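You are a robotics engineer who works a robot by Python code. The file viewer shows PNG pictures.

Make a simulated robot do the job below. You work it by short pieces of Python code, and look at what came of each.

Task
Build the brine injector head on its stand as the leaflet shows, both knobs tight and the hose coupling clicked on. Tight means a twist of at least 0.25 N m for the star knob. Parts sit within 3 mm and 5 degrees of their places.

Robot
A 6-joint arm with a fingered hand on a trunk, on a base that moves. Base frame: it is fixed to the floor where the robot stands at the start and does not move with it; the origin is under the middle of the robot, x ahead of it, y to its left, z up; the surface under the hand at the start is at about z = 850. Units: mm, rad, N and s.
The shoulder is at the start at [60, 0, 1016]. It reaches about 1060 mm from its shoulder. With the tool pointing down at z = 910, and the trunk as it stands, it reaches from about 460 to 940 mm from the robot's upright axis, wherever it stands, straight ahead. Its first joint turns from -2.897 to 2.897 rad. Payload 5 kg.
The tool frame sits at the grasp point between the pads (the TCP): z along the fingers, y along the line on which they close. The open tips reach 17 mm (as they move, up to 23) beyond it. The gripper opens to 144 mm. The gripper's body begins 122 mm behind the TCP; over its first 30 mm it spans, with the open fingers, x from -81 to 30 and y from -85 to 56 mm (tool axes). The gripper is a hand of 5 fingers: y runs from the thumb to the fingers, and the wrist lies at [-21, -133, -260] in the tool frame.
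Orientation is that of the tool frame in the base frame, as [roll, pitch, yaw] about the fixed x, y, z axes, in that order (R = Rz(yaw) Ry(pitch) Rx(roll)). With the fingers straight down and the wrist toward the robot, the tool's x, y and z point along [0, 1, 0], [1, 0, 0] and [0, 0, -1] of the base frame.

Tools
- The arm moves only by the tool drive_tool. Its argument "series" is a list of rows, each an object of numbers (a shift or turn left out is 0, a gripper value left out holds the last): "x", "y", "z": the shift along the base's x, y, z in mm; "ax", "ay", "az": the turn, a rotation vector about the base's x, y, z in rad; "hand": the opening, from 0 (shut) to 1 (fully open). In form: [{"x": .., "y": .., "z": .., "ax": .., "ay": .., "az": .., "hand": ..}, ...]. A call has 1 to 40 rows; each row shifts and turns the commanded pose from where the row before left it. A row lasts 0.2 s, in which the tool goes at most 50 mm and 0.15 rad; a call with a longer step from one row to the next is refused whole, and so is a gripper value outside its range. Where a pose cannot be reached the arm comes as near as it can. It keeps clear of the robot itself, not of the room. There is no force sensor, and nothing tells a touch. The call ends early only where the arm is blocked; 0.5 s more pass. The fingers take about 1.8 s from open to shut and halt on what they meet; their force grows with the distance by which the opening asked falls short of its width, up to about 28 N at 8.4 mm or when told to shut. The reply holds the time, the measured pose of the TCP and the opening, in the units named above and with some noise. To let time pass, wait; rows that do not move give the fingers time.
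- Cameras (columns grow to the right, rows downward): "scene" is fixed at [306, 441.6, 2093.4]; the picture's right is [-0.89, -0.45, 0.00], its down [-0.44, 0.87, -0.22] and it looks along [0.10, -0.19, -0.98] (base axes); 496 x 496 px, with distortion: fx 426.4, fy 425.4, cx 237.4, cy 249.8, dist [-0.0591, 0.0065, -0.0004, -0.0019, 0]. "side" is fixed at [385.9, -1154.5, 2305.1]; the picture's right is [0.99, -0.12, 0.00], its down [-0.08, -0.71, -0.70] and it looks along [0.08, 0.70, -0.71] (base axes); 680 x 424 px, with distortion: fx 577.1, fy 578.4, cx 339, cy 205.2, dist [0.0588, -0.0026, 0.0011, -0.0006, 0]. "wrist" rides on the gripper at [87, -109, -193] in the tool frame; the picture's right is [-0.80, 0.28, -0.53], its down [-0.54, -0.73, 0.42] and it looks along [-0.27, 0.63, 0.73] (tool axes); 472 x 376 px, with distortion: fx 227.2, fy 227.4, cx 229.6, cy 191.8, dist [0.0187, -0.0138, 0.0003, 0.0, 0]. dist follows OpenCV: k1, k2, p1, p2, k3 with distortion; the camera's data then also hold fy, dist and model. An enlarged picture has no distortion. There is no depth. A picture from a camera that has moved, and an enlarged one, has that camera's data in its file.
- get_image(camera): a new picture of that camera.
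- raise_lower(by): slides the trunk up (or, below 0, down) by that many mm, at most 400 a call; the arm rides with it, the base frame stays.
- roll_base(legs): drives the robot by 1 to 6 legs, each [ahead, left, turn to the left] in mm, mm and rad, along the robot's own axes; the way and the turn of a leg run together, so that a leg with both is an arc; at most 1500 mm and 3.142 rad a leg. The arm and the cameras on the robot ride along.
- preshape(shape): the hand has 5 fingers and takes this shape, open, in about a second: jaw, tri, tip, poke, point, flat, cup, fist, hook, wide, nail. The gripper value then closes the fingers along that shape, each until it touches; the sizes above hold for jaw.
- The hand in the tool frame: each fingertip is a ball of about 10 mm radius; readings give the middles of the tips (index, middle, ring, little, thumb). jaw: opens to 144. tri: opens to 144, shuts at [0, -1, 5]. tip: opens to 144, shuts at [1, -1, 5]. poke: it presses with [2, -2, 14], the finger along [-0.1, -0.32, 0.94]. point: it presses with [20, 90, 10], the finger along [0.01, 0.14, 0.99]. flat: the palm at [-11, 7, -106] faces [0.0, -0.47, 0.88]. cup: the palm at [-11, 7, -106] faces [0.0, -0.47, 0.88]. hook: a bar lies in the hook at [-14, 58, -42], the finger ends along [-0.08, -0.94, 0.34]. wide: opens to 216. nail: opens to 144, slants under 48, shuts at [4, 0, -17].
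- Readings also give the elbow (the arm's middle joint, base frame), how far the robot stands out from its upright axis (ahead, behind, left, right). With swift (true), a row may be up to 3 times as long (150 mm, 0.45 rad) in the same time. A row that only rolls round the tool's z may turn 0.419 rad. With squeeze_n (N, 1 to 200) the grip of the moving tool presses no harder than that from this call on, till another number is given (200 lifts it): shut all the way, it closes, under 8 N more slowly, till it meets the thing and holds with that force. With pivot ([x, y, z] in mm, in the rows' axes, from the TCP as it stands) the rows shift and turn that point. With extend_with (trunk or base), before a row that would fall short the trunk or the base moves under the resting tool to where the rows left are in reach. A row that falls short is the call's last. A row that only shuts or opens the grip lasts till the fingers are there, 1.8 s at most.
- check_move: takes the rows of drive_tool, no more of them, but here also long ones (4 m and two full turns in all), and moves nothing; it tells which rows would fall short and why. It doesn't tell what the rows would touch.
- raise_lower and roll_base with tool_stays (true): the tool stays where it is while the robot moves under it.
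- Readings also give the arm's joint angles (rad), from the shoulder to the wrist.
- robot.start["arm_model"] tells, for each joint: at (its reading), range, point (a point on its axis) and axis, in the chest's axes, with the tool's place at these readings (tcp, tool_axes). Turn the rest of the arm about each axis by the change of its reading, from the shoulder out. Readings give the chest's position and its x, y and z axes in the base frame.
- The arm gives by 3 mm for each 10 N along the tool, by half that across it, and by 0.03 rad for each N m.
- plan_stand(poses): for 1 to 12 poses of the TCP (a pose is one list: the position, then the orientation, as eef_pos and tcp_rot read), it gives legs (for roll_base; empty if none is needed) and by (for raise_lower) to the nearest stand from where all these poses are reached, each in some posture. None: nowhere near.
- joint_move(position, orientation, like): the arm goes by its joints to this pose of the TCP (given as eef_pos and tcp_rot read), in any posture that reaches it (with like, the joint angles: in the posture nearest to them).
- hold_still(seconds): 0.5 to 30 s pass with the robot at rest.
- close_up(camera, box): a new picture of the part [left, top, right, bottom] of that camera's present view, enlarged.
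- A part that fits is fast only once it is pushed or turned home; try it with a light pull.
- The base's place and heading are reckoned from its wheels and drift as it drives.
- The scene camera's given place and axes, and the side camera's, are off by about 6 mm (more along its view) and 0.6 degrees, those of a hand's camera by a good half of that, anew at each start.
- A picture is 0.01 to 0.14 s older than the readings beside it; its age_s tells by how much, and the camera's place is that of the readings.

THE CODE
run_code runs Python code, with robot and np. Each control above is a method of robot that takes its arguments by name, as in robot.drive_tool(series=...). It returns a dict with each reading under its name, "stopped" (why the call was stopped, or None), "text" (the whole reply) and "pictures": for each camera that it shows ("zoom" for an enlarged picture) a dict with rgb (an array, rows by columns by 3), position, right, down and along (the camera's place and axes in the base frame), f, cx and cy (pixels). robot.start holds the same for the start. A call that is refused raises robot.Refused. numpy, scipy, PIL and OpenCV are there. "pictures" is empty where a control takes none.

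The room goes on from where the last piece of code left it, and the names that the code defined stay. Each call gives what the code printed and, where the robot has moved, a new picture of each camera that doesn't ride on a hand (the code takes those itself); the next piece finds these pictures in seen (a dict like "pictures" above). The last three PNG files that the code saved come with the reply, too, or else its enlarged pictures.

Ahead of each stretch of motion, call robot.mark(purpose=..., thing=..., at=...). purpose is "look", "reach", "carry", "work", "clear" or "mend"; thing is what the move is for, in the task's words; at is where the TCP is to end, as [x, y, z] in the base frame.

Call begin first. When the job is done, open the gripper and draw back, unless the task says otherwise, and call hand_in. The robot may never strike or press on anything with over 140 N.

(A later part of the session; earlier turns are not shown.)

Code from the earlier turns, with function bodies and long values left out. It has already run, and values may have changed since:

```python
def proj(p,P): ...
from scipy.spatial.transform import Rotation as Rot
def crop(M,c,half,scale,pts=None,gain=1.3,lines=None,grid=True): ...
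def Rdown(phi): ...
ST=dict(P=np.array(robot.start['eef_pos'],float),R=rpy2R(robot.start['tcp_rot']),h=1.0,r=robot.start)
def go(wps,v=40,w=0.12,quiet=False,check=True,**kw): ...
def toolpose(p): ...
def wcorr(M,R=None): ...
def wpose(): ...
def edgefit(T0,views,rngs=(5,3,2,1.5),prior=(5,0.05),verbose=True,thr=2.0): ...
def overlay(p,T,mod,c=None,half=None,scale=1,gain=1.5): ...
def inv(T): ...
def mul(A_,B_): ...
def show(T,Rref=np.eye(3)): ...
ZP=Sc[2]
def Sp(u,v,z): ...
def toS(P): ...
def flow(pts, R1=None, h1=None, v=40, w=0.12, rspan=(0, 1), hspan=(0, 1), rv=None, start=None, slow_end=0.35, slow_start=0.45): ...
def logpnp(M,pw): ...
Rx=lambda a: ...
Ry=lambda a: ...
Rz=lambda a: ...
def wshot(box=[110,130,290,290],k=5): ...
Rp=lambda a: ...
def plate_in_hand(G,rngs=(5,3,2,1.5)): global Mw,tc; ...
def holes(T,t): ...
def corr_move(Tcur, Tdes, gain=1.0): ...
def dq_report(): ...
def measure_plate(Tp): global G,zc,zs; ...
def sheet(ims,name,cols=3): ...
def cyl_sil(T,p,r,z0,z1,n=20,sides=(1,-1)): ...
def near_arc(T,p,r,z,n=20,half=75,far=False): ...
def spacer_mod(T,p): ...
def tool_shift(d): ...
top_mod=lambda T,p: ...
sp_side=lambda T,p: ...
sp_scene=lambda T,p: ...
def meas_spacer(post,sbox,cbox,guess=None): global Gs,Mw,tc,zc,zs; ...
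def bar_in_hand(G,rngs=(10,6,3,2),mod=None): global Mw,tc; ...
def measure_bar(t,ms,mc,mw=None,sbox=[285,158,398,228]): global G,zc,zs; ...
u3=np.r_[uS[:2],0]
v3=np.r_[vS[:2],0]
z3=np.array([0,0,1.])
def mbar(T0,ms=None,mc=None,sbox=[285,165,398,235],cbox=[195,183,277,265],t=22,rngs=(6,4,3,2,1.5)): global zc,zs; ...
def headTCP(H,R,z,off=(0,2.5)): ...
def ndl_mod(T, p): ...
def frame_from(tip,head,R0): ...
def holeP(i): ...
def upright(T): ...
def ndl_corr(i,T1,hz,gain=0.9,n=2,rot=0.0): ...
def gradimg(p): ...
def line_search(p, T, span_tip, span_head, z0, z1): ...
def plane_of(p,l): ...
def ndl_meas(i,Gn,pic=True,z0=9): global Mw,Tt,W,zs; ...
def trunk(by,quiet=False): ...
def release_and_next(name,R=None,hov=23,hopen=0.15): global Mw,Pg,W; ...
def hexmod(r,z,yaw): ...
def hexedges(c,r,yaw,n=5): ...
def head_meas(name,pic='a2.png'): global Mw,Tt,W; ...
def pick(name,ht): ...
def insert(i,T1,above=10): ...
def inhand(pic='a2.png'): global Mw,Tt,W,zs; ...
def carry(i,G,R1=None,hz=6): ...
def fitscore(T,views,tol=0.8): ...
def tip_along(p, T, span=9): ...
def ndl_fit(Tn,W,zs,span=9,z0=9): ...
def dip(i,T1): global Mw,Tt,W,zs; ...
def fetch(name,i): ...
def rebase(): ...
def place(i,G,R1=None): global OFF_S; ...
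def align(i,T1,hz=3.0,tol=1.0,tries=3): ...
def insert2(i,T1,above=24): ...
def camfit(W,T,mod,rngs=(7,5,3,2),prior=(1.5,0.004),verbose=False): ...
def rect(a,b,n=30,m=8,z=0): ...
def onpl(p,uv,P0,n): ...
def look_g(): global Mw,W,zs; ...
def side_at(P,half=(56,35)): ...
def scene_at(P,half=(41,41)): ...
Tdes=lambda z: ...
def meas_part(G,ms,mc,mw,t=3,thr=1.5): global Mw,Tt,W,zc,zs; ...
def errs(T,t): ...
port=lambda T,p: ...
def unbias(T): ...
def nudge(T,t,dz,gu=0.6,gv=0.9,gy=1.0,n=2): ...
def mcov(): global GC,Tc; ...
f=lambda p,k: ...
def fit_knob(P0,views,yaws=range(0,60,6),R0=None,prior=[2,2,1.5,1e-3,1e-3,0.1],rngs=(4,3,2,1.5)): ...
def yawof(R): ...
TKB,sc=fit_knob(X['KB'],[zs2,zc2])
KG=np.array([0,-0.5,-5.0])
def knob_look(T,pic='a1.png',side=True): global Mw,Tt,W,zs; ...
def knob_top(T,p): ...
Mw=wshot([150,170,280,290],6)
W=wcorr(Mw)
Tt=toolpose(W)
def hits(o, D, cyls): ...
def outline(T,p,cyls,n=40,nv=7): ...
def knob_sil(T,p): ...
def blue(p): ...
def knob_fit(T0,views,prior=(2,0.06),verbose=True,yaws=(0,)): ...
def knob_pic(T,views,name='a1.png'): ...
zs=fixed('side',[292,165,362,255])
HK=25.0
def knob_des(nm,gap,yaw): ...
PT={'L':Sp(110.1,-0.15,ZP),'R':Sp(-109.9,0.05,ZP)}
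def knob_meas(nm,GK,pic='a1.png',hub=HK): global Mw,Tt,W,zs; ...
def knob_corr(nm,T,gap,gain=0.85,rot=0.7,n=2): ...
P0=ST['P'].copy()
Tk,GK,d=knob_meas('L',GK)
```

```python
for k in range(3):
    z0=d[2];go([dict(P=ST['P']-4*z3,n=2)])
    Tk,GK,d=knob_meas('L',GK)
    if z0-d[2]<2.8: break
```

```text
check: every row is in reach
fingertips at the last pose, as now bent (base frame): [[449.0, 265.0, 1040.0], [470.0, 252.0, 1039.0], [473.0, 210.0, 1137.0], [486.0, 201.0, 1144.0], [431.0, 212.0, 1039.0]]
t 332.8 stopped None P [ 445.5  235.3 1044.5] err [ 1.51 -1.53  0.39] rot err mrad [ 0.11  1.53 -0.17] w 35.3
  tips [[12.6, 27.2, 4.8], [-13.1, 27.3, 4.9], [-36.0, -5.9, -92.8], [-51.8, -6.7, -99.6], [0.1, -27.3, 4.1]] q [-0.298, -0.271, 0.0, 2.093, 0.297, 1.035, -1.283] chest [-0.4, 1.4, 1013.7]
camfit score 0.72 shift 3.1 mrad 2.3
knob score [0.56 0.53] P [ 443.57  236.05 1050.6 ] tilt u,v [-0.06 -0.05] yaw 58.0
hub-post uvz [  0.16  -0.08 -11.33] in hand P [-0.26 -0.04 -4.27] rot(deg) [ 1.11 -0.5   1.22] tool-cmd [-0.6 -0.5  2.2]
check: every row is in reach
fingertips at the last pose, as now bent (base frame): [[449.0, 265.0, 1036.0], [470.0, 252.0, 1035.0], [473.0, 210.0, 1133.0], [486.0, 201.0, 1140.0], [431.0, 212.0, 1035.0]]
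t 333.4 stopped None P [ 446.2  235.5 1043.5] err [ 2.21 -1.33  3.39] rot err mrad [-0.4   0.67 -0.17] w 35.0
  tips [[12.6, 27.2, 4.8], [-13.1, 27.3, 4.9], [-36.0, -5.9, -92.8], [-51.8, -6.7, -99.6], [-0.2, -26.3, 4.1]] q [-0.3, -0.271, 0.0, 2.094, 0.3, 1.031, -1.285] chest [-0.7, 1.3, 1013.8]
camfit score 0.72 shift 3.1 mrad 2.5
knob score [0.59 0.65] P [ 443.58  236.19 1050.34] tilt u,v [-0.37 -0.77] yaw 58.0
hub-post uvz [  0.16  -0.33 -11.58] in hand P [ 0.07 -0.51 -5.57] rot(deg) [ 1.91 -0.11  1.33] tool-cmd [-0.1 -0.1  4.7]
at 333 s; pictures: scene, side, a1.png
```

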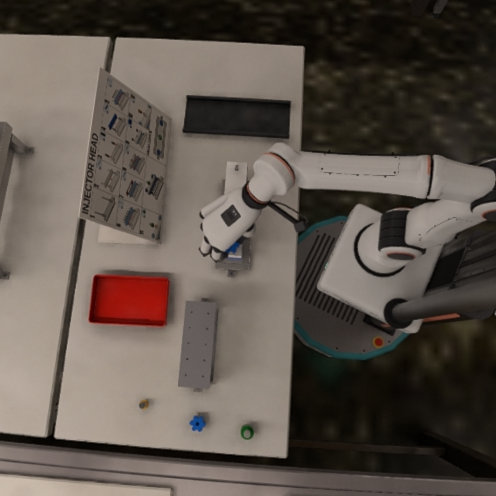

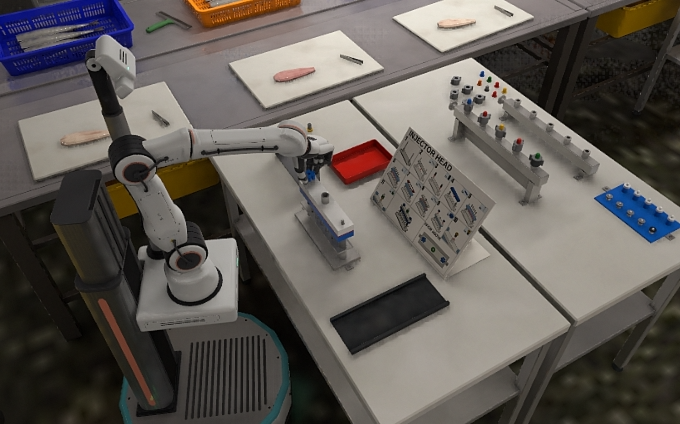

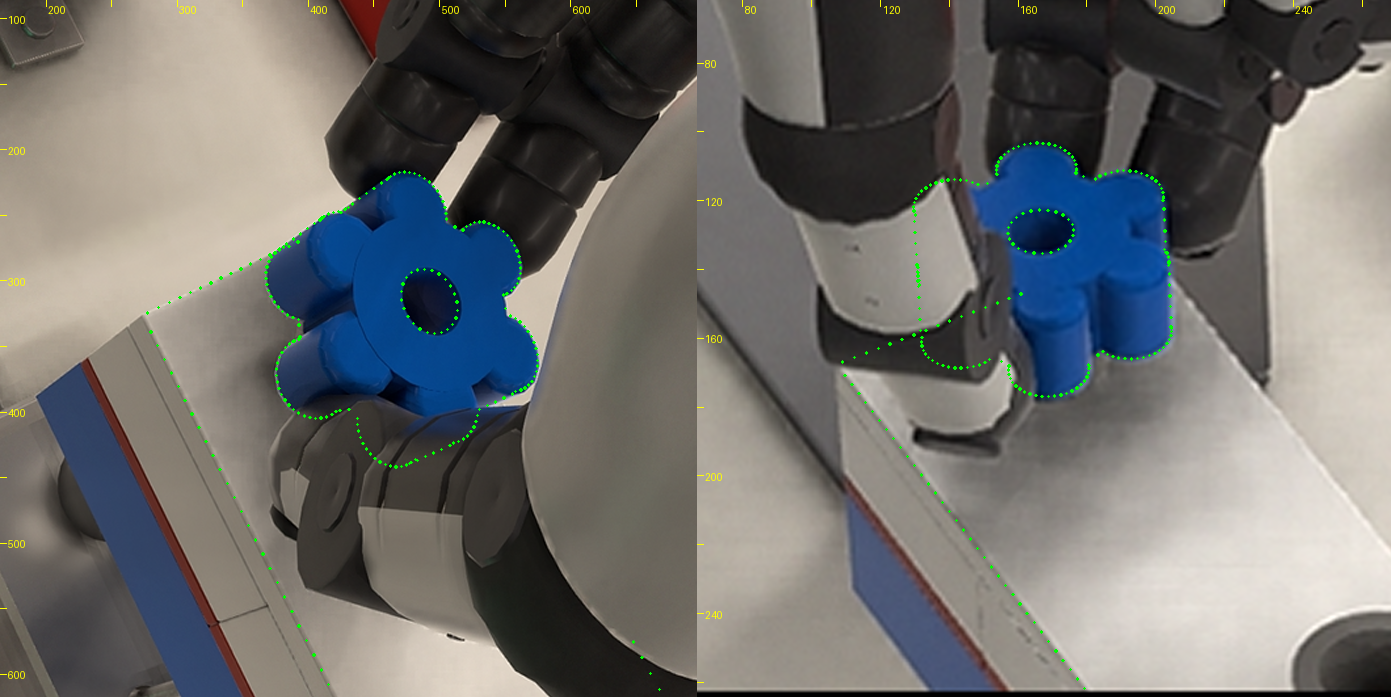

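```python
def turn_wps(C,deg,dz=0.0,step=0.15,h=None,ease=True):
    # rows that turn the tool about the upright axis through C
    ang=np.radians(deg);n=int(np.ceil(abs(ang)/step-0.9))+2 if ease else int(np.ceil(abs(ang)/step));w=np.ones(n)
    if ease: w[0]=0.5;w[-1]=0.4
    c=np.cumsum(w)/w.sum();P0,R0=ST['P'].copy(),ST['R'].copy();out=[]
    for f in c:
        Rd=Rot.from_rotvec([0,0,ang*f]).as_matrix();p=C+Rd@(P0-C);p[2]=P0[2]+dz*f
        out.append(dict(P=p,R=Rd@R0,n=1))
    return out
robot.mark(purpose='work',thing='star knob',at=list(ST['P']))
C=ST['P']+ST['R']@GK[0]
wp=turn_wps(C,-180,dz=0.3)
go(wp)
def knob_z(nm,yaw0=None,pic='a1.png',z0=1048):
    # the knob on its post: height and turn from the side and wrist views
    global Mw,W,Tt,zs
    Mw=wshot([150,170,280,290],6);W=wcorr(Mw);Tt=toolpose(W);zs=side_at(PT[nm]+[0,0,8],(25,22));zc=scene_at(PT[nm]+[0,0,8],(20,20))
    best=None
    for y in range(-24,36,12):
        T=knob_fit((Tt[0]+Tt[1]@np.array([0,-0.5,-5.]),Tt[1]@Rz(y)),[W],prior=[3,3,1.0,.01,.01,.1],verbose=False);sc=fitscore(T,[(blue(W),knob_sil)],0.8)[0].mean()
        if best is None or sc>best[0]: best=(sc,T)
    G=mul(inv(Tt),best[1]);print('wrist score',round(best[0],2),'in hand',show(G),'tool-cmd',(Tt[0]-ST['P']).round(1),'knob-post',(best[1][0]-PT[nm]).round(1))
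    yaw=yawof(best[1][1]);res=[]
    for z in np.arange(1042,1052,1.5):
        T=edgefit((np.r_[PT[nm][:2],z],Rdown(yaw)),[(blue(zs),knob_sil)],rngs=(3,2,1.5),prior=[1e-3,1e-3,2,1e-5,1e-5,.02],thr=3,verbose=False);res.append((fitscore(T,[(blue(zs),knob_sil)],0.7)[0].mean(),T))
    sc,T=max(res,key=lambda r:r[0]);print('side score',round(sc,2),'top z',T[0][2].round(2),'yaw',yawof(T[1]).round(1))
    if pic:
        k=lambda p:p['f']/np.linalg.norm(T[0]-p['position']);ims=[]
        for p,TT in ((W,best[1]),(zs,T),(zc,T)):
            Pm,_=knob_sil(TT,p);ims.append(crop(p,proj(p,TT[0]+8*TT[1][:,2])[0],int(48*k(p)),560/(96*k(p)),pts=proj(p,TT[0]+Pm@TT[1].T),gain=1.4))
        sheet(ims,pic)
    return T,G
T,G=knob_z('L')
```

```text
check: every row is in reach
fingertips at the last pose, as now bent (base frame): [[441.0, 204.0, 1036.0], [419.0, 217.0, 1035.0], [417.0, 259.0, 1133.0], [404.0, 269.0, 1140.0], [458.0, 256.0, 1035.0]]
t 338.3 stopped None P [ 446.7  235.2 1042.2] err [ 3.41 -0.6   1.79] rot err mrad [-0.11 -1.53  0.42] w 33.3
  tips [[11.6, 25.9, 4.8], [-12.7, 26.8, 4.3], [-36.0, -5.9, -92.8], [-51.8, -6.7, -99.6], [-0.1, -27.3, 4.2]] q [-0.696, 0.346, 0.0, 1.4, -1.398, 2.714, 1.611] chest [0.0, 1.8, 1013.8]
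wrist score 0.55 in hand P [ 0.71 -1.55 -6.64] rot(deg) [2.08 0.67 0.74] tool-cmd [ 1.3 -2.   1.8] knob-post [ 2.3 -0.9 11.9]
side score 0.35 top z 1049.53 yaw -121.0
at 338 s; pictures: scene, side, a1.png
```

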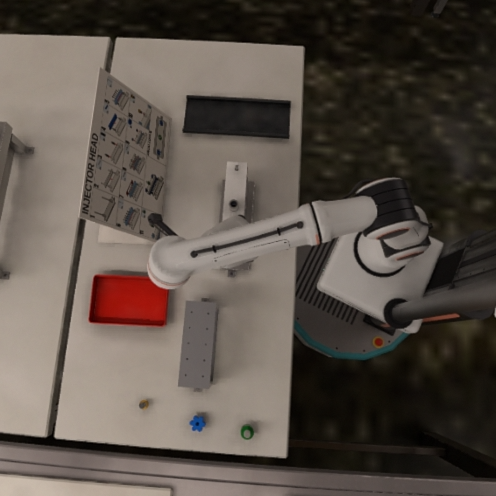

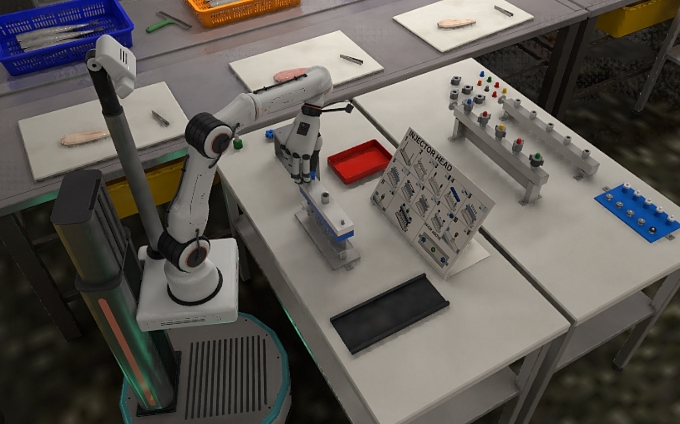

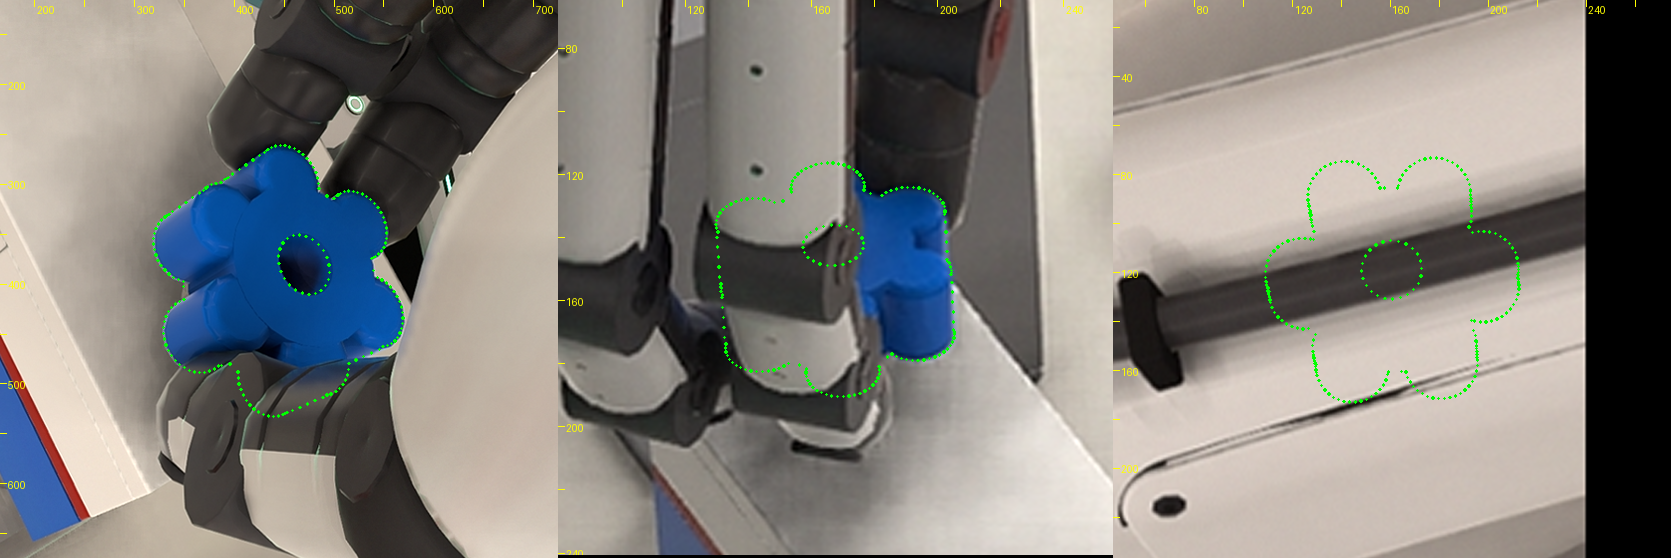

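```python
OFFK=np.array([0.5,-0.8,0.8])
def stroke(nm,ztop,phi1,deg,sq=15,back=0.3,fwd=0.2,pitch=1.5):
    # let go, turn back to phi1, grip, and turn the knob clockwise by deg
    phi0=ST['phi'];Pk=np.r_[PT[nm][:2],ztop-5.0]-OFFK
    go([dict(h=0.37,n=1)],quiet=True)
    wp=[dict(P=Pk,R=Rdown(phi0+4),n=1)]
    n=int(np.ceil(np.radians(phi1-phi0-4)/back))+1;w=np.ones(n);w[0]=0.65;w[-1]=0.4
    wp+=[dict(R=Rdown(phi0+4+(phi1-phi0-4)*f),n=1) for f in np.cumsum(w)/w.sum()]
    wp+=[dict(h=0,n=1)]
    go(wp,quiet=True,squeeze_n=sq);ST['phi']=phi1
    print('gripped',ST['r']['t'],ST['r']['width'],[ST['r']['fingertips'][k] for k in (0,1,4)],(ST['mP']-ST['P']).round(1))
    if deg: twist(deg,fwd,pitch)
def twist(deg,fwd=0.2,pitch=1.5):
    phi0=ST['phi'];P0=ST['P'].copy()
    n=max(2,int(np.ceil(np.radians(deg)/fwd))+1);w=np.ones(n);w[0]=0.55;w[-1]=0.45
    go([dict(P=P0-[0,0,pitch*deg/360*f],R=Rdown(phi0-deg*f),n=1) for f in np.cumsum(w)/w.sum()],quiet=True);ST['phi']=phi0-deg
    r=ST['r'];print('turned to',round(ST['phi'],1),'t',r['t'],r['stopped'],r['width'],[r['fingertips'][k] for k in (0,1,4)],(ST['mP']-ST['P']).round(1),'rot err',(1e3*Rot.from_matrix(ST['mR']@ST['R'].T).as_rotvec()).round(1))
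ST['phi']=yawof(ST['R']);print(ST['phi'])
stroke('L',1049.5,119.0,240)
T,G=knob_z('L')
```

```text
-120.62770223883747
gripped 345.6 35.5 [[11.1, 25.0, 5.1], [-10.8, 27.2, 5.3], [-0.3, -27.8, 3.5]] [ 2.7 -0.8 -1.5]
turned to -121.0 t 350.4 None 33.5 [[11.1, 25.0, 5.1], [-13.7, 25.8, 5.7], [-0.3, -27.3, 3.9]] [ 1.2 -2.4 -0.9] rot err [-6. -1. -7.]
wrist score 0.55 in hand P [ 0.7  -1.87 -5.58] rot(deg) [0.97 0.93 0.56] tool-cmd [ 2.4 -1.8 -0.2] knob-post [ 3.5  0.2 11.2]
side score 0.31 top z 1048.32 yaw -120.6
at 350 s; pictures: scene, side, a1.png
```

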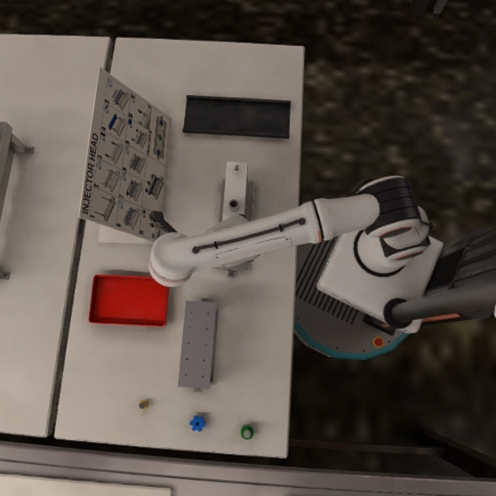

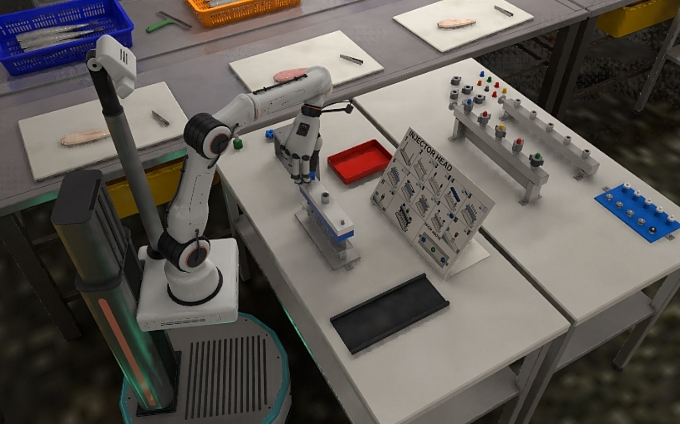

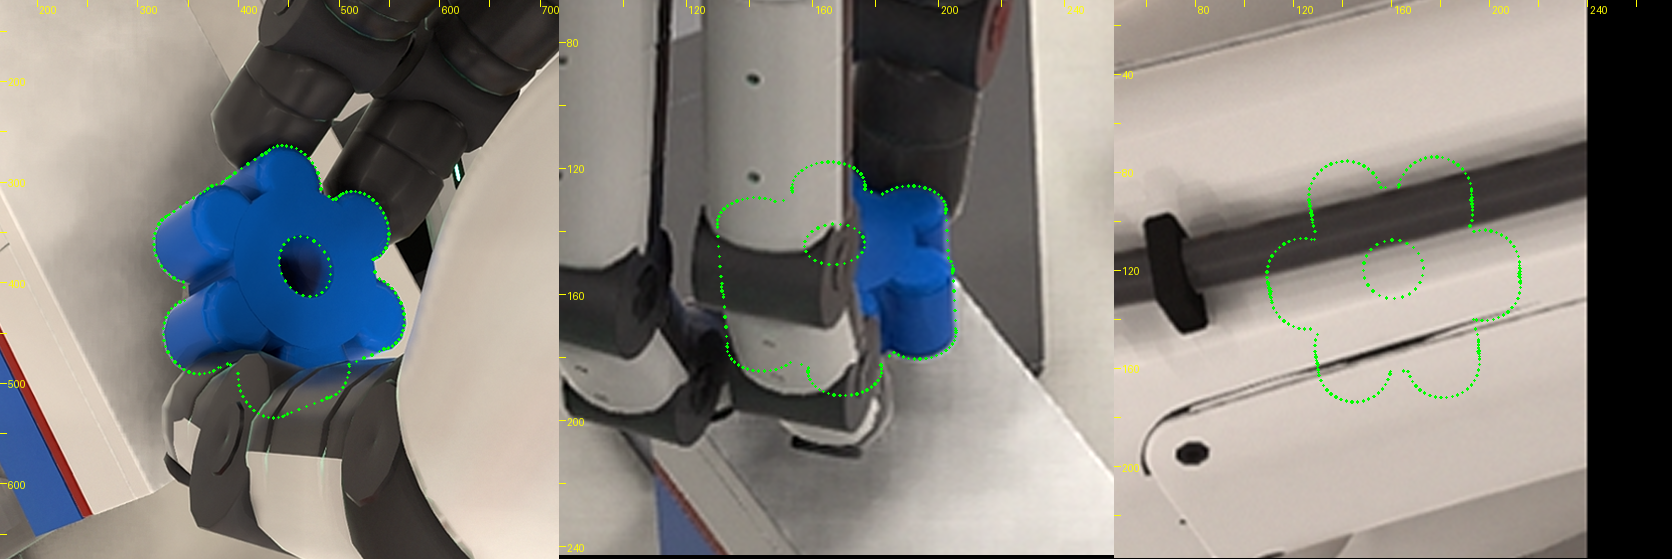

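```python
zt=T[0][2];HIST=[1049.53,zt]
for k in range(4):
    if zt<1045.1: break
    stroke('L',zt,119.0,240,pitch=1.7)
    T,G=knob_z('L');z1=T[0][2];HIST.append(z1)
    lag=np.degrees(Rot.from_matrix(G[1]).as_rotvec()[2])
    if zt-z1<0.6 or abs(lag)>4: zt=z1;break
    zt=z1
print(np.round(HIST,2))
```

```text
gripped 357.8 34.0 [[12.0, 26.0, 6.1], [-12.1, 26.8, 5.3], [-0.1, -26.8, 3.8]] [ 1.1 -1.3  0.3]
turned to -121.0 t 362.6 None 34.6 [[12.7, 26.5, 5.8], [-12.9, 26.2, 5.3], [0.5, -26.4, 3.6]] [ 2.2 -3.5  0.7] rot err [ 0.5 -6.1 -5.9]
wrist score 0.53 in hand P [ 0.88 -1.93 -5.18] rot(deg) [0.63 0.85 3.26] tool-cmd [ 2.  -2.  -0.3] knob-post [ 3.2 -0.1  9.4]
side score 0.31 top z 1047.31 yaw -122.9
gripped 369.7 33.7 [[12.8, 26.0, 6.2], [-12.1, 25.7, 5.8], [0.0, -27.6, 3.9]] [ 1.5 -2.9 -1.5]
turned to -121.0 t 374.5 None 31.5 [[13.3, 25.2, 6.2], [-12.1, 25.7, 5.8], [0.2, -27.4, 4.1]] [ 1.4 -3.2 -0.4] rot err [-3.9 -3.5 -5. ]
wrist score 0.53 in hand P [ 0.02 -2.03 -6.28] rot(deg) [0.9  0.85 2.15] tool-cmd [ 2.1 -3.4 -0.9] knob-post [ 2.6 -0.8  8.8]
side score 0.37 top z 1046.43 yaw -122.9
gripped 381.7 32.5 [[12.0, 26.6, 5.6], [-13.4, 26.1, 4.9], [0.2, -27.1, 3.4]] [ 1.7 -1.1 -1.8]
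turned to -121.0 t 386.6 None 31.3 [[12.8, 25.4, 5.4], [-12.2, 25.8, 6.9], [0.1, -27.1, 4.1]] [ 2.8 -2.6 -1.3] rot err [-8.2 -6.7 -4. ]
wrist score 0.54 in hand P [ 0.97 -1.98 -6.89] rot(deg) [0.95 0.73 2.18] tool-cmd [ 0.8 -2.3 -0.8] knob-post [ 2.2 -0.3  8.7]
side score 0.35 top z 1045.43 yaw -122.3
gripped 394.0 32.3 [[12.4, 23.2, 5.9], [-11.9, 25.4, 6.5], [-0.7, -28.2, 4.0]] [ 0.7 -0.9 -3.4]
turned to -121.0 t 398.9 None 31.1 [[12.4, 23.2, 5.9], [-11.9, 25.4, 6.5], [-0.7, -28.2, 4.0]] [ 1.8 -3.1 -2.6] rot err [-4.5 -4.3 -2. ]
wrist score 0.53 in hand P [-0.34 -2.13 -6.85] rot(deg) [0.63 0.46 1.95] tool-cmd [ 1.8 -3.  -1.3] knob-post [ 2.1 -0.2  7.2]
side score 0.34 top z 1044.51 yaw -122.6
[1049.53 1048.32 1047.31 1046.43 1045.43 1044.51]
at 399 s; pictures: scene, side, a1.png
```

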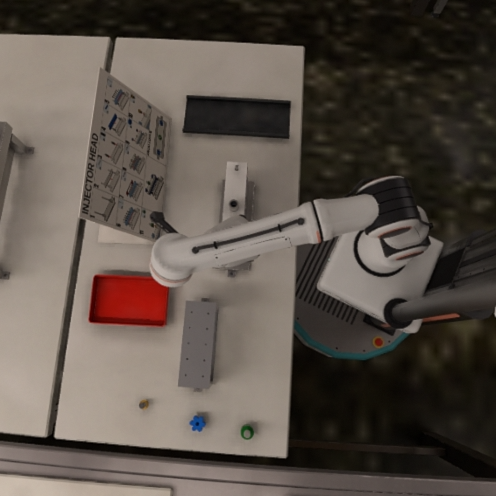

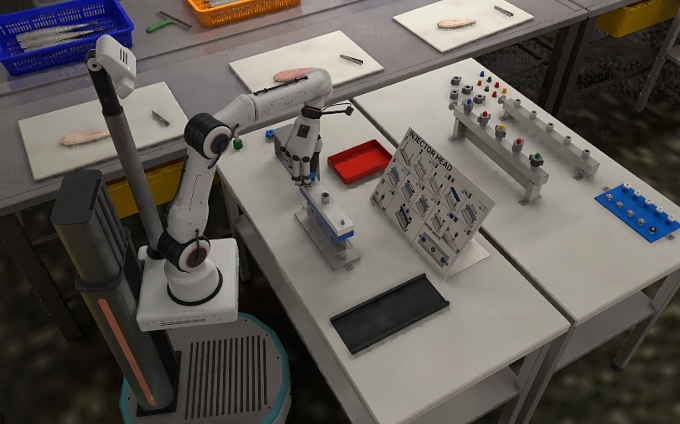

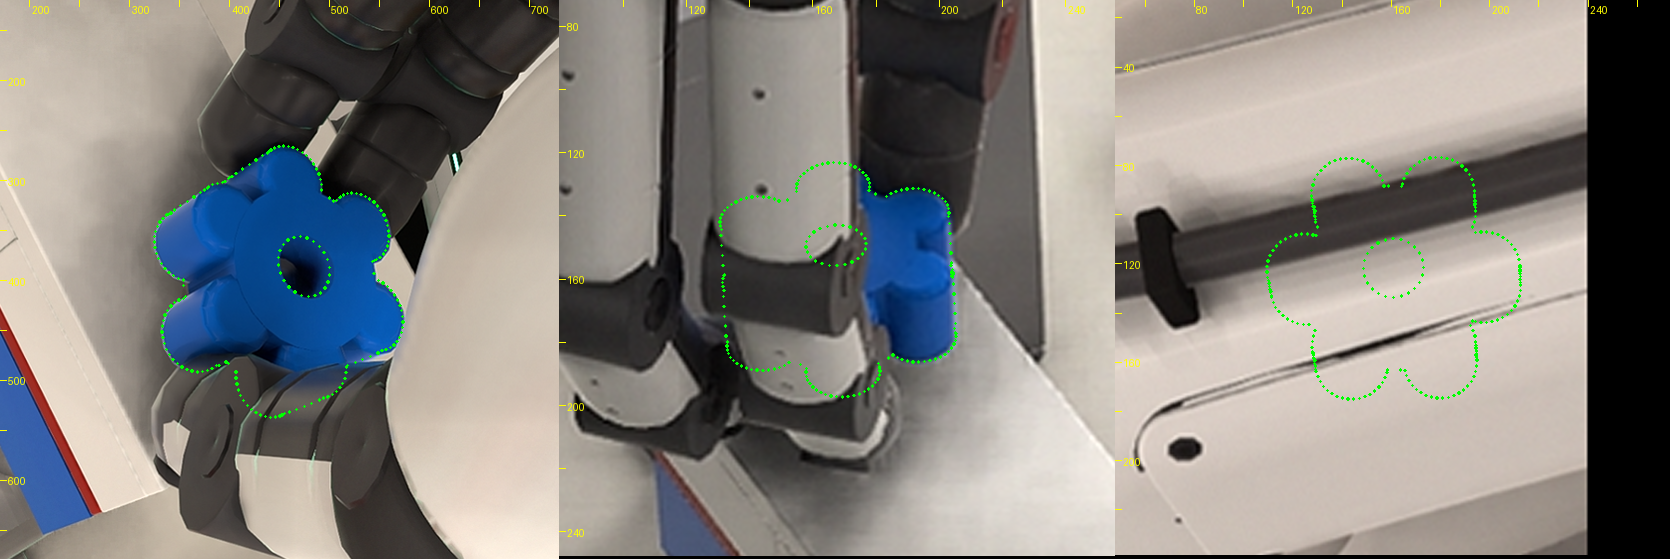

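```python
OFFK=np.array([1.0,-1.5,-0.8])
def lag_now(y0=0,pic=None):
    global Mw,W,Tt
    Mw=wshot([185,195,262,256],6);W=wcorr(Mw);Tt=toolpose(W);best=None
    for y in (y0+4,y0-4,y0-12,y0-20,y0-28):
        T=edgefit((Tt[0]+Tt[1]@np.array([0.3,-1.5,-5.5]),Tt[1]@Rz(y)),[(blue(W),knob_sil)],rngs=(12,8,5,3,2),prior=[3,3,1.0,.005,.005,.15],thr=3,verbose=False);sc=fitscore(T,[(blue(W),knob_sil)],1.0)[0].mean()
        if best is None or sc>best[0]: best=(sc,T)
    G=mul(inv(Tt),best[1]);y=np.degrees(Rot.from_matrix(G[1]).as_rotvec()[2])
    print('   knob in hand',G[0].round(1),'turn',round(y,1),'score',round(best[0],2),'knob yaw',round(yawof(best[1][1]),1),'hand yaw err mrad',round(1e3*Rot.from_matrix(Tt[1]@ST['R'].T).as_rotvec()[2],1))
    if pic: overlay(W,best[1],knob_sil,c=np.array(W['rgb'].shape[1::-1])/2,half=np.array(W['rgb'].shape[1::-1])/2,scale=1.6).save(pic)
    return y
stroke('L',zt,118.0,0,sq=22)
y0=lag_now();tot=0
for deg in (100,35,35,35,35):
    twist(deg);tot+=deg;y=lag_now(y0,'a2.png')
    if y<y0-3.5: break
print(tot)
```

```text
gripped 405.9 30.8 [[13.4, 24.0, 6.3], [-11.5, 25.1, 6.8], [-0.1, -28.2, 4.5]] [ 1.2 -0.6 -3.2]
   knob in hand [ 0.2 -2.7 -6.7] turn 1.6 score 0.6 knob yaw 116.5 hand yaw err mrad 2.3
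turned to 18.0 t 408.4 None 26.8 [[12.4, 24.7, 6.2], [-13.1, 23.6, 6.1], [0.2, -24.0, 4.0]] [ 3.  -0.6 -3.1] rot err [ 7.1 -8.8  3. ]
   knob in hand [-0.3 -0.9 -5.4] turn 2.6 score 0.58 knob yaw 15.6 hand yaw err mrad 2.7
turned to -17.0 t 409.8 None 27.0 [[12.4, 24.7, 6.2], [-11.9, 25.5, 5.9], [-0.3, -23.8, 4.2]] [ 4.2 -1.1 -2.4] rot err [-1.2 -7.6  7.9]
   knob in hand [-0.5 -1.3 -5.9] turn -0.3 score 0.62 knob yaw -16.2 hand yaw err mrad 7.0
turned to -52.0 t 411.2 None 26.6 [[13.1, 23.2, 5.9], [-11.9, 25.5, 5.9], [-4.3, -24.9, 3.0]] [ 5.4  0.1 -1.8] rot err [ 2.6 -4.3 17.8]
   knob in hand [-0.5 -1.5 -6. ] turn -10.7 score 0.6 knob yaw -40.3 hand yaw err mrad 17.6
170
at 411 s; pictures: scene, side, a2.png
```

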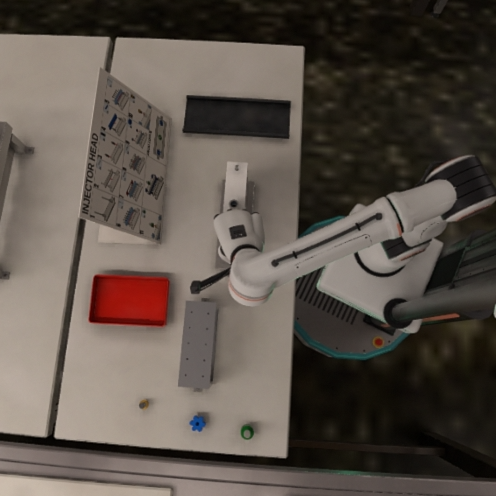

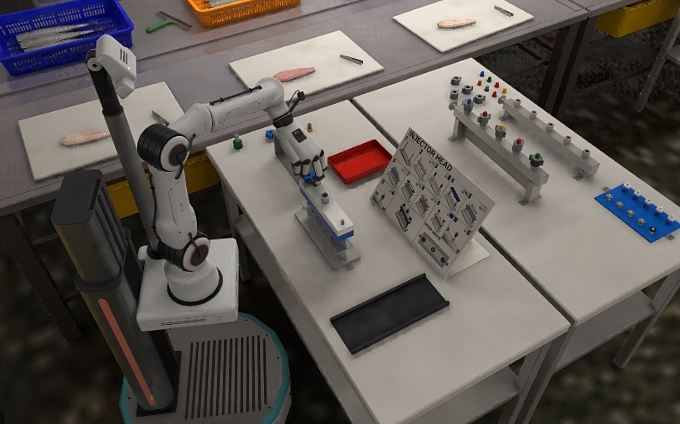

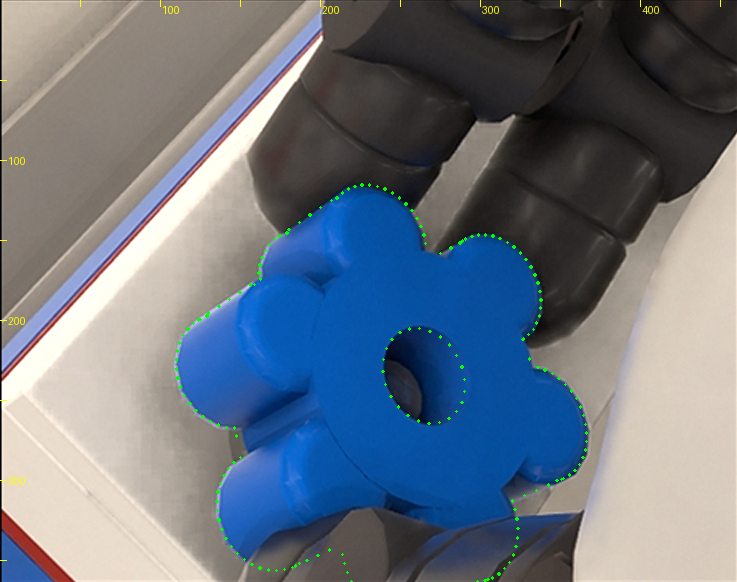

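```python
twist(18);y=lag_now(-12,'a2.png')
def yawerr(n=6):
    return np.mean([1e3*Rot.from_matrix(wpose()[1]@ST['R'].T).as_rotvec()[2] for _ in range(n)])
e1=yawerr();kyaw1=None
robot.mark(purpose='clear',thing='star knob',at=list(ST['P']+[0,0,45]))
go([dict(h=0.40,n=1)])
e0=yawerr();print('loaded',e1,'free',e0,'torque about',(e1-e0)/30)
y=lag_now(-16,'a1.png')
```

```text
turned to -70.0 t 412.2 None 26.6 [[12.6, 22.0, 5.1], [-13.3, 21.6, 3.5], [-5.6, -24.2, 2.4]] [-0.3 -3.  -2.7] rot err [-3.8  2.8 18.9]
   knob in hand [ 3.4 -0.8 -6. ] turn -27.1 score 0.63 knob yaw -41.7 hand yaw err mrad 20.8
check: every row is in reach
fingertips at the last pose, as now bent (base frame): [[463.0, 219.0, 1032.0], [439.0, 211.0, 1033.0], [408.0, 229.0, 1131.0], [392.0, 225.0, 1138.0], [430.0, 256.0, 1034.0]]
t 413.6 stopped None P [ 443.7  236.3 1037.5] err [ 1.   -1.09 -2.02] rot err mrad [-1.93  3.55  1.94] w 57.7
  tips [[12.1, 38.9, 5.9], [-12.6, 38.6, 5.8], [-36.6, -10.2, -80.0], [-51.0, -10.9, -89.1], [-0.1, -41.2, 4.5]] q [-0.836, 0.082, 0.0, 1.742, -1.232, 2.018, 1.436] chest [0.1, 0.3, 1014.9]
loaded 20.75522368907463 free 3.8840284715278997 torque about 0.5623731739182244
   knob in hand [ 2.7  0.  -6.2] turn -28.7 score 0.74 knob yaw -41.1 hand yaw err mrad 3.9
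at 414 s; pictures: scene, side, a2.png, a1.png
```

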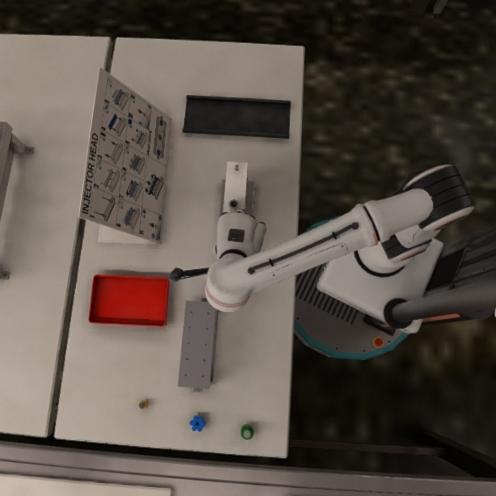

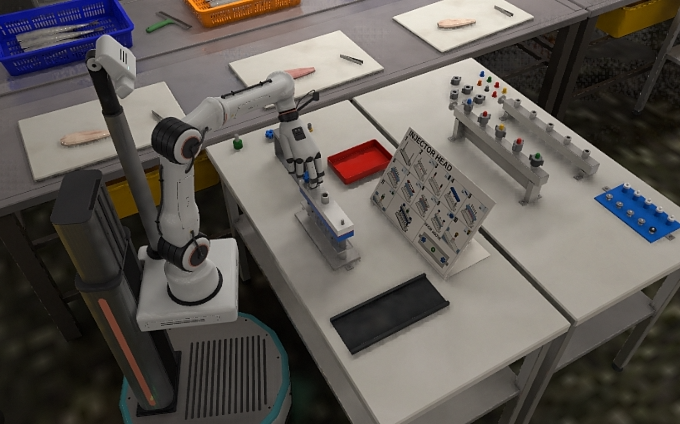

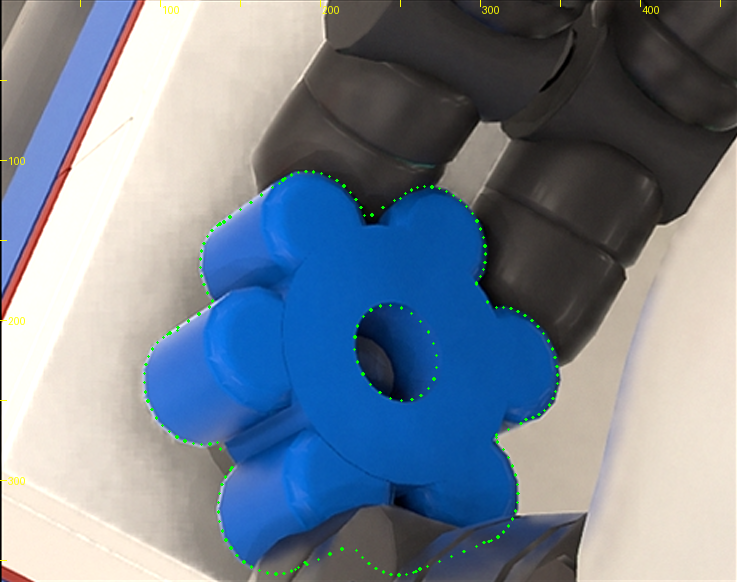

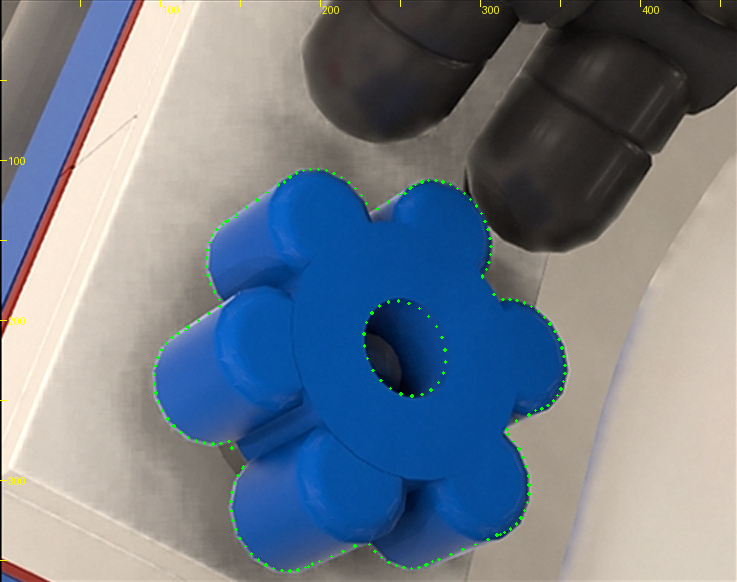

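```python
rebase()
P0=ST['P'].copy()
RB=Rdown(yawof(TKB[1])+60);Pg=TKB[0]-RB@KG
robot.mark(purpose='reach',thing='star knob',at=list(Pg))
w=flow([P0+[0,0,25],P0+[0,0,45]+12*u3,Sp(250,20,1088),Sp(450,48,1050),Sp(560,58,985),Pg+[0,0,55],Pg+[0,0,26]],RB,0.38,v=44,w=0.14,rspan=(0.07,0.8))
go(w)
G=knob_look((TKB[0],RB))
```

```text
check: every row is in reach
fingertips at the last pose, as now bent (base frame): [[338.0, 723.0, 892.0], [357.0, 707.0, 892.0], [344.0, 655.0, 978.0], [355.0, 644.0, 987.0], [296.0, 654.0, 894.0]]
t 418.0 stopped None P [322.5 685.  897.6] err [ 2.15 -1.59 -1.57] rot err mrad [-2.5  -0.53 -3.05] w 55.3
  tips [[12.4, 38.3, 5.8], [-13.1, 37.2, 6.1], [-34.6, -10.1, -79.0], [-50.9, -10.8, -87.9], [0.3, -39.4, 4.2]] q [-1.243, 0.529, 0.0, 1.489, -0.583, 0.639, 0.492] chest [0.1, 2.9, 1014.4]
score 0.71 in tool P [ 1.06 -1.83 18.44] rot(deg) [-0.14  0.19  0.05] shift [-1.2 -1.3  0. ] tool-cmd [ 0.5 -0.8 -2.6]
at 418 s; pictures: scene, side, a1.png
```

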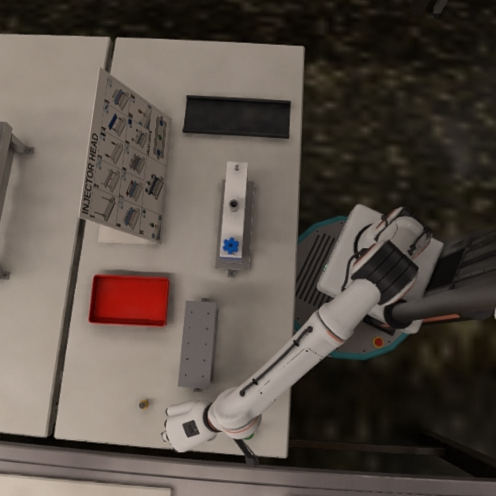

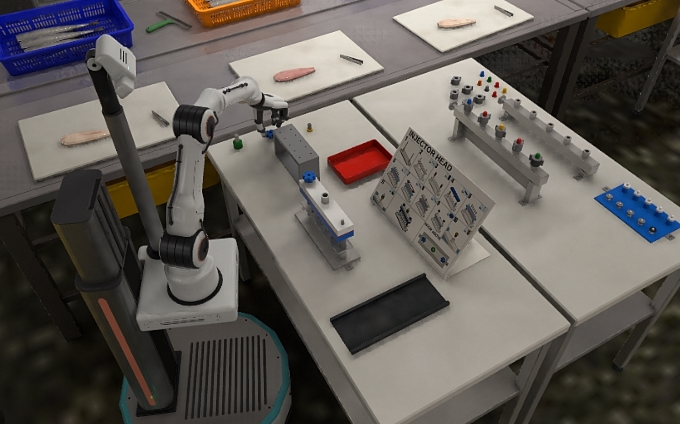

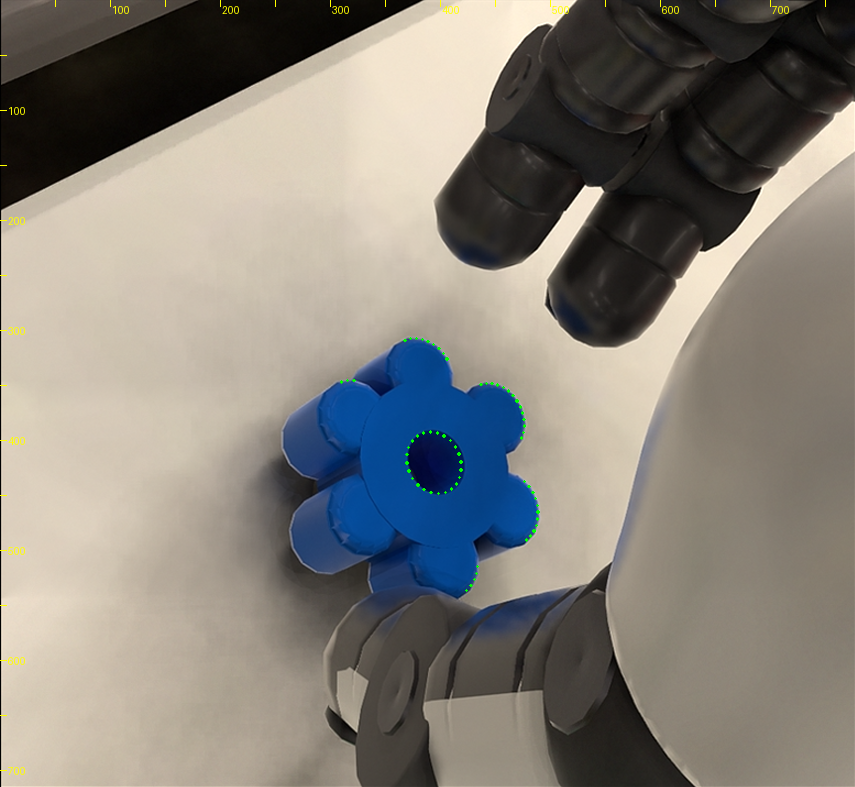

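```python
P1=ST['P']+RB@np.array([0.8,-1.0,23.6])
go([dict(P=P1+8*z3,n=1),dict(P=P1,h=0.35,n=1),dict(h=0,n=1),dict(n=1)],squeeze_n=15)
robot.mark(purpose='carry',thing='star knob',at=list(Sp(-110,0,1045)))
go(flow([P1+[0,0,40],P1+[0,0,100]-4*u3,P1+[0,0,150]-22*u3],v=42),quiet=True)
Mw=wshot([150,170,280,290],6);W=wcorr(Mw);Tt=toolpose(W);zs=side_at(ST['P'],(25,20))
Tk=knob_fit(mul(Tt,(np.array([0.3,-0.6,-5.5]),np.eye(3))),[W,zs]);GK=mul(inv(Tt),Tk);print(show(GK),Tt[0]-ST['P']);knob_pic(Tk,[W,zs])
```

```text
check: every row is in reach
fingertips at the last pose, as now bent (base frame): [[336.0, 722.0, 868.0], [355.0, 705.0, 868.0], [342.0, 655.0, 953.0], [353.0, 644.0, 962.0], [296.0, 655.0, 870.0]]
t 420.4 stopped None P [321.7 685.3 873.2] err [ 2.61 -1.02 -2.37] rot err mrad [-0.46  0.38 -3.04] w 32.4
  tips [[12.7, 25.0, 5.8], [-11.8, 25.6, 5.0], [-34.6, -9.0, -87.8], [-51.2, -8.8, -96.8], [0.2, -27.8, 4.8]] q [-1.244, 0.55, 0.0, 1.517, -0.607, 0.585, 0.555] chest [0.1, 2.9, 1014.4]
knob score [0.2  0.69] P [ 328.65  664.68 1029.29] tilt u,v [-1.28 -0.23] yaw 50.4
P [ 0.85 -2.14 -6.17] rot(deg) [ 0.77 -1.04  0.13] [ 3.08 -0.24 -2.45]
at 422 s; pictures: scene, side, a1.png
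```

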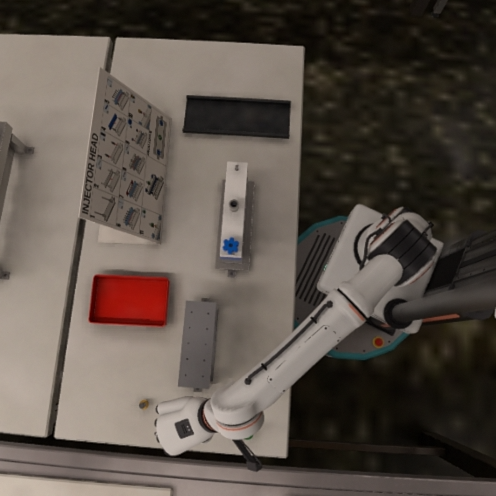

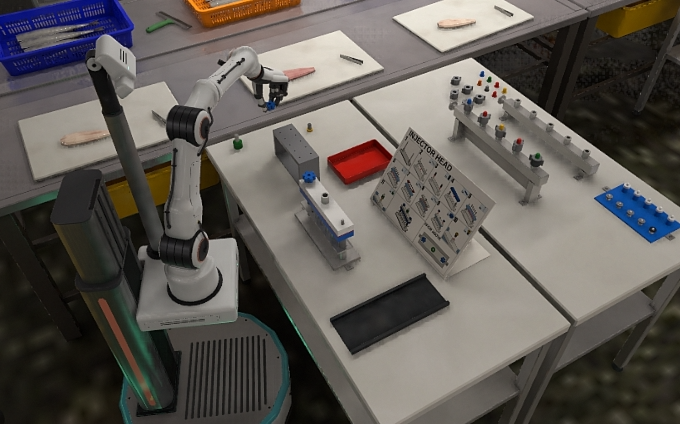

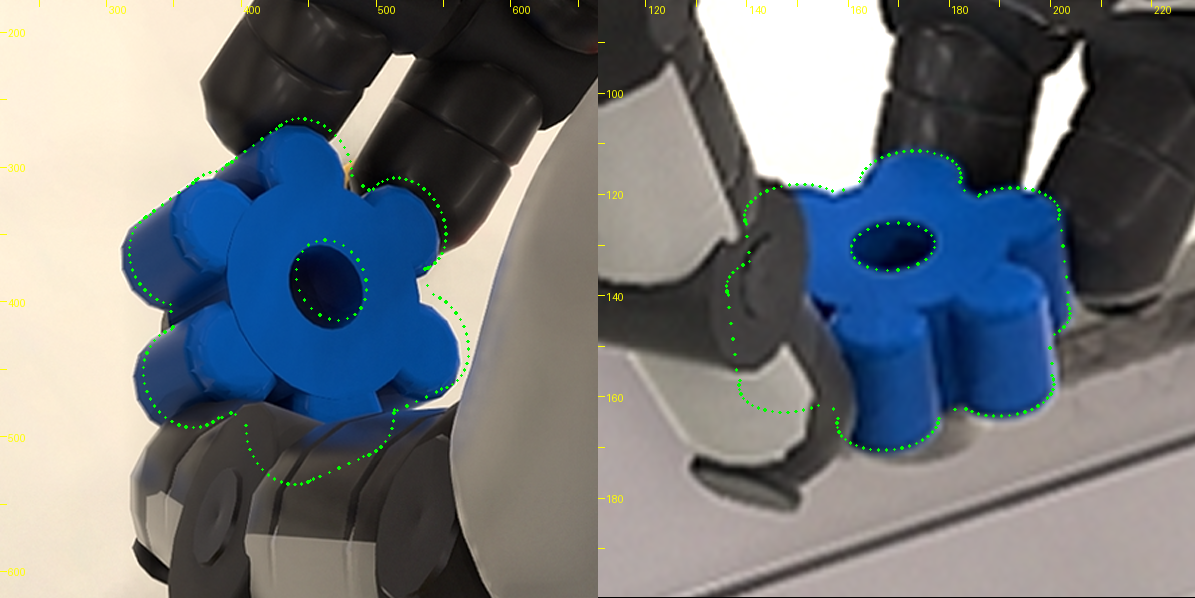

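```python
T=edgefit(Tk,[(blue(W),knob_sil)],rngs=(12,8,5,3,2),prior=[3,3,1.0,.03,.03,.05],thr=3);GK=mul(inv(Tt),T);print(show(GK),fitscore(T,[(blue(W),knob_sil)],0.8)[0].mean())
Tk=(T[0],Rot.from_matrix([T[1],Tk[1]]).mean().as_matrix())
P1,R1=corr_move(Tk,knob_des('R',4.5,45));P1=P1+np.array([1.2,0.3,-1.5])
dz=P1[2]-(ZP+29.5)
w=flow([Sp(450,58,1065+dz),Sp(250,55,1098+dz),Sp(40,42,1104+dz),Sp(-75,12,1090+dz),P1+[0,0,9]+3*u3,P1],R1,v=46,rspan=(0.05,0.8))
go(w)
Tk,GK,d=knob_meas('R',GK)
```

```text
edgefit n [(149, 194)] med 0.5 d [-0.38 -0.41 -1.56 13.41  7.08 -6.32] sd [0.12 0.05 0.18 3.57 3.41 2.08]
P [ 0.89 -2.7  -4.61] rot(deg) [ 0.44 -0.24  0.49] 0.5051546391752577
check: every row is in reach
fingertips at the last pose, as now bent (base frame): [[540.0, 61.0, 1056.0], [558.0, 43.0, 1057.0], [552.0, 2.0, 1154.0], [564.0, -10.0, 1161.0], [512.0, 14.0, 1057.0]]
t 425.7 stopped None P [ 530.9   32.1 1058.6] err [ 1.32 -3.11 -4.19] rot err mrad [ 2.58 -3.87  3.3 ] w 32.5
  tips [[12.7, 25.0, 5.8], [-11.8, 25.6, 5.0], [-36.3, -6.0, -93.1], [-52.4, -7.1, -100.0], [0.8, -27.3, 4.4]] q [0.206, -0.138, 0.0, 1.929, 0.295, 1.244, -1.58] chest [-1.0, 0.4, 1013.6]
camfit score 0.98 shift 1.4 mrad 2.2
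knob score [0.57 0.43] P [ 527.47   32.56 1067.01] tilt u,v [ 0.08 -0.41] yaw 44.3
hub-post uvz [ 0.13 -1.69  5.08] in hand P [ 1.08 -2.71 -5.01] rot(deg) [ 1.2  -0.3   1.23] tool-cmd [ 0.6 -1.4 -0.8]
at 426 s; pictures: scene, side, a1.png
```

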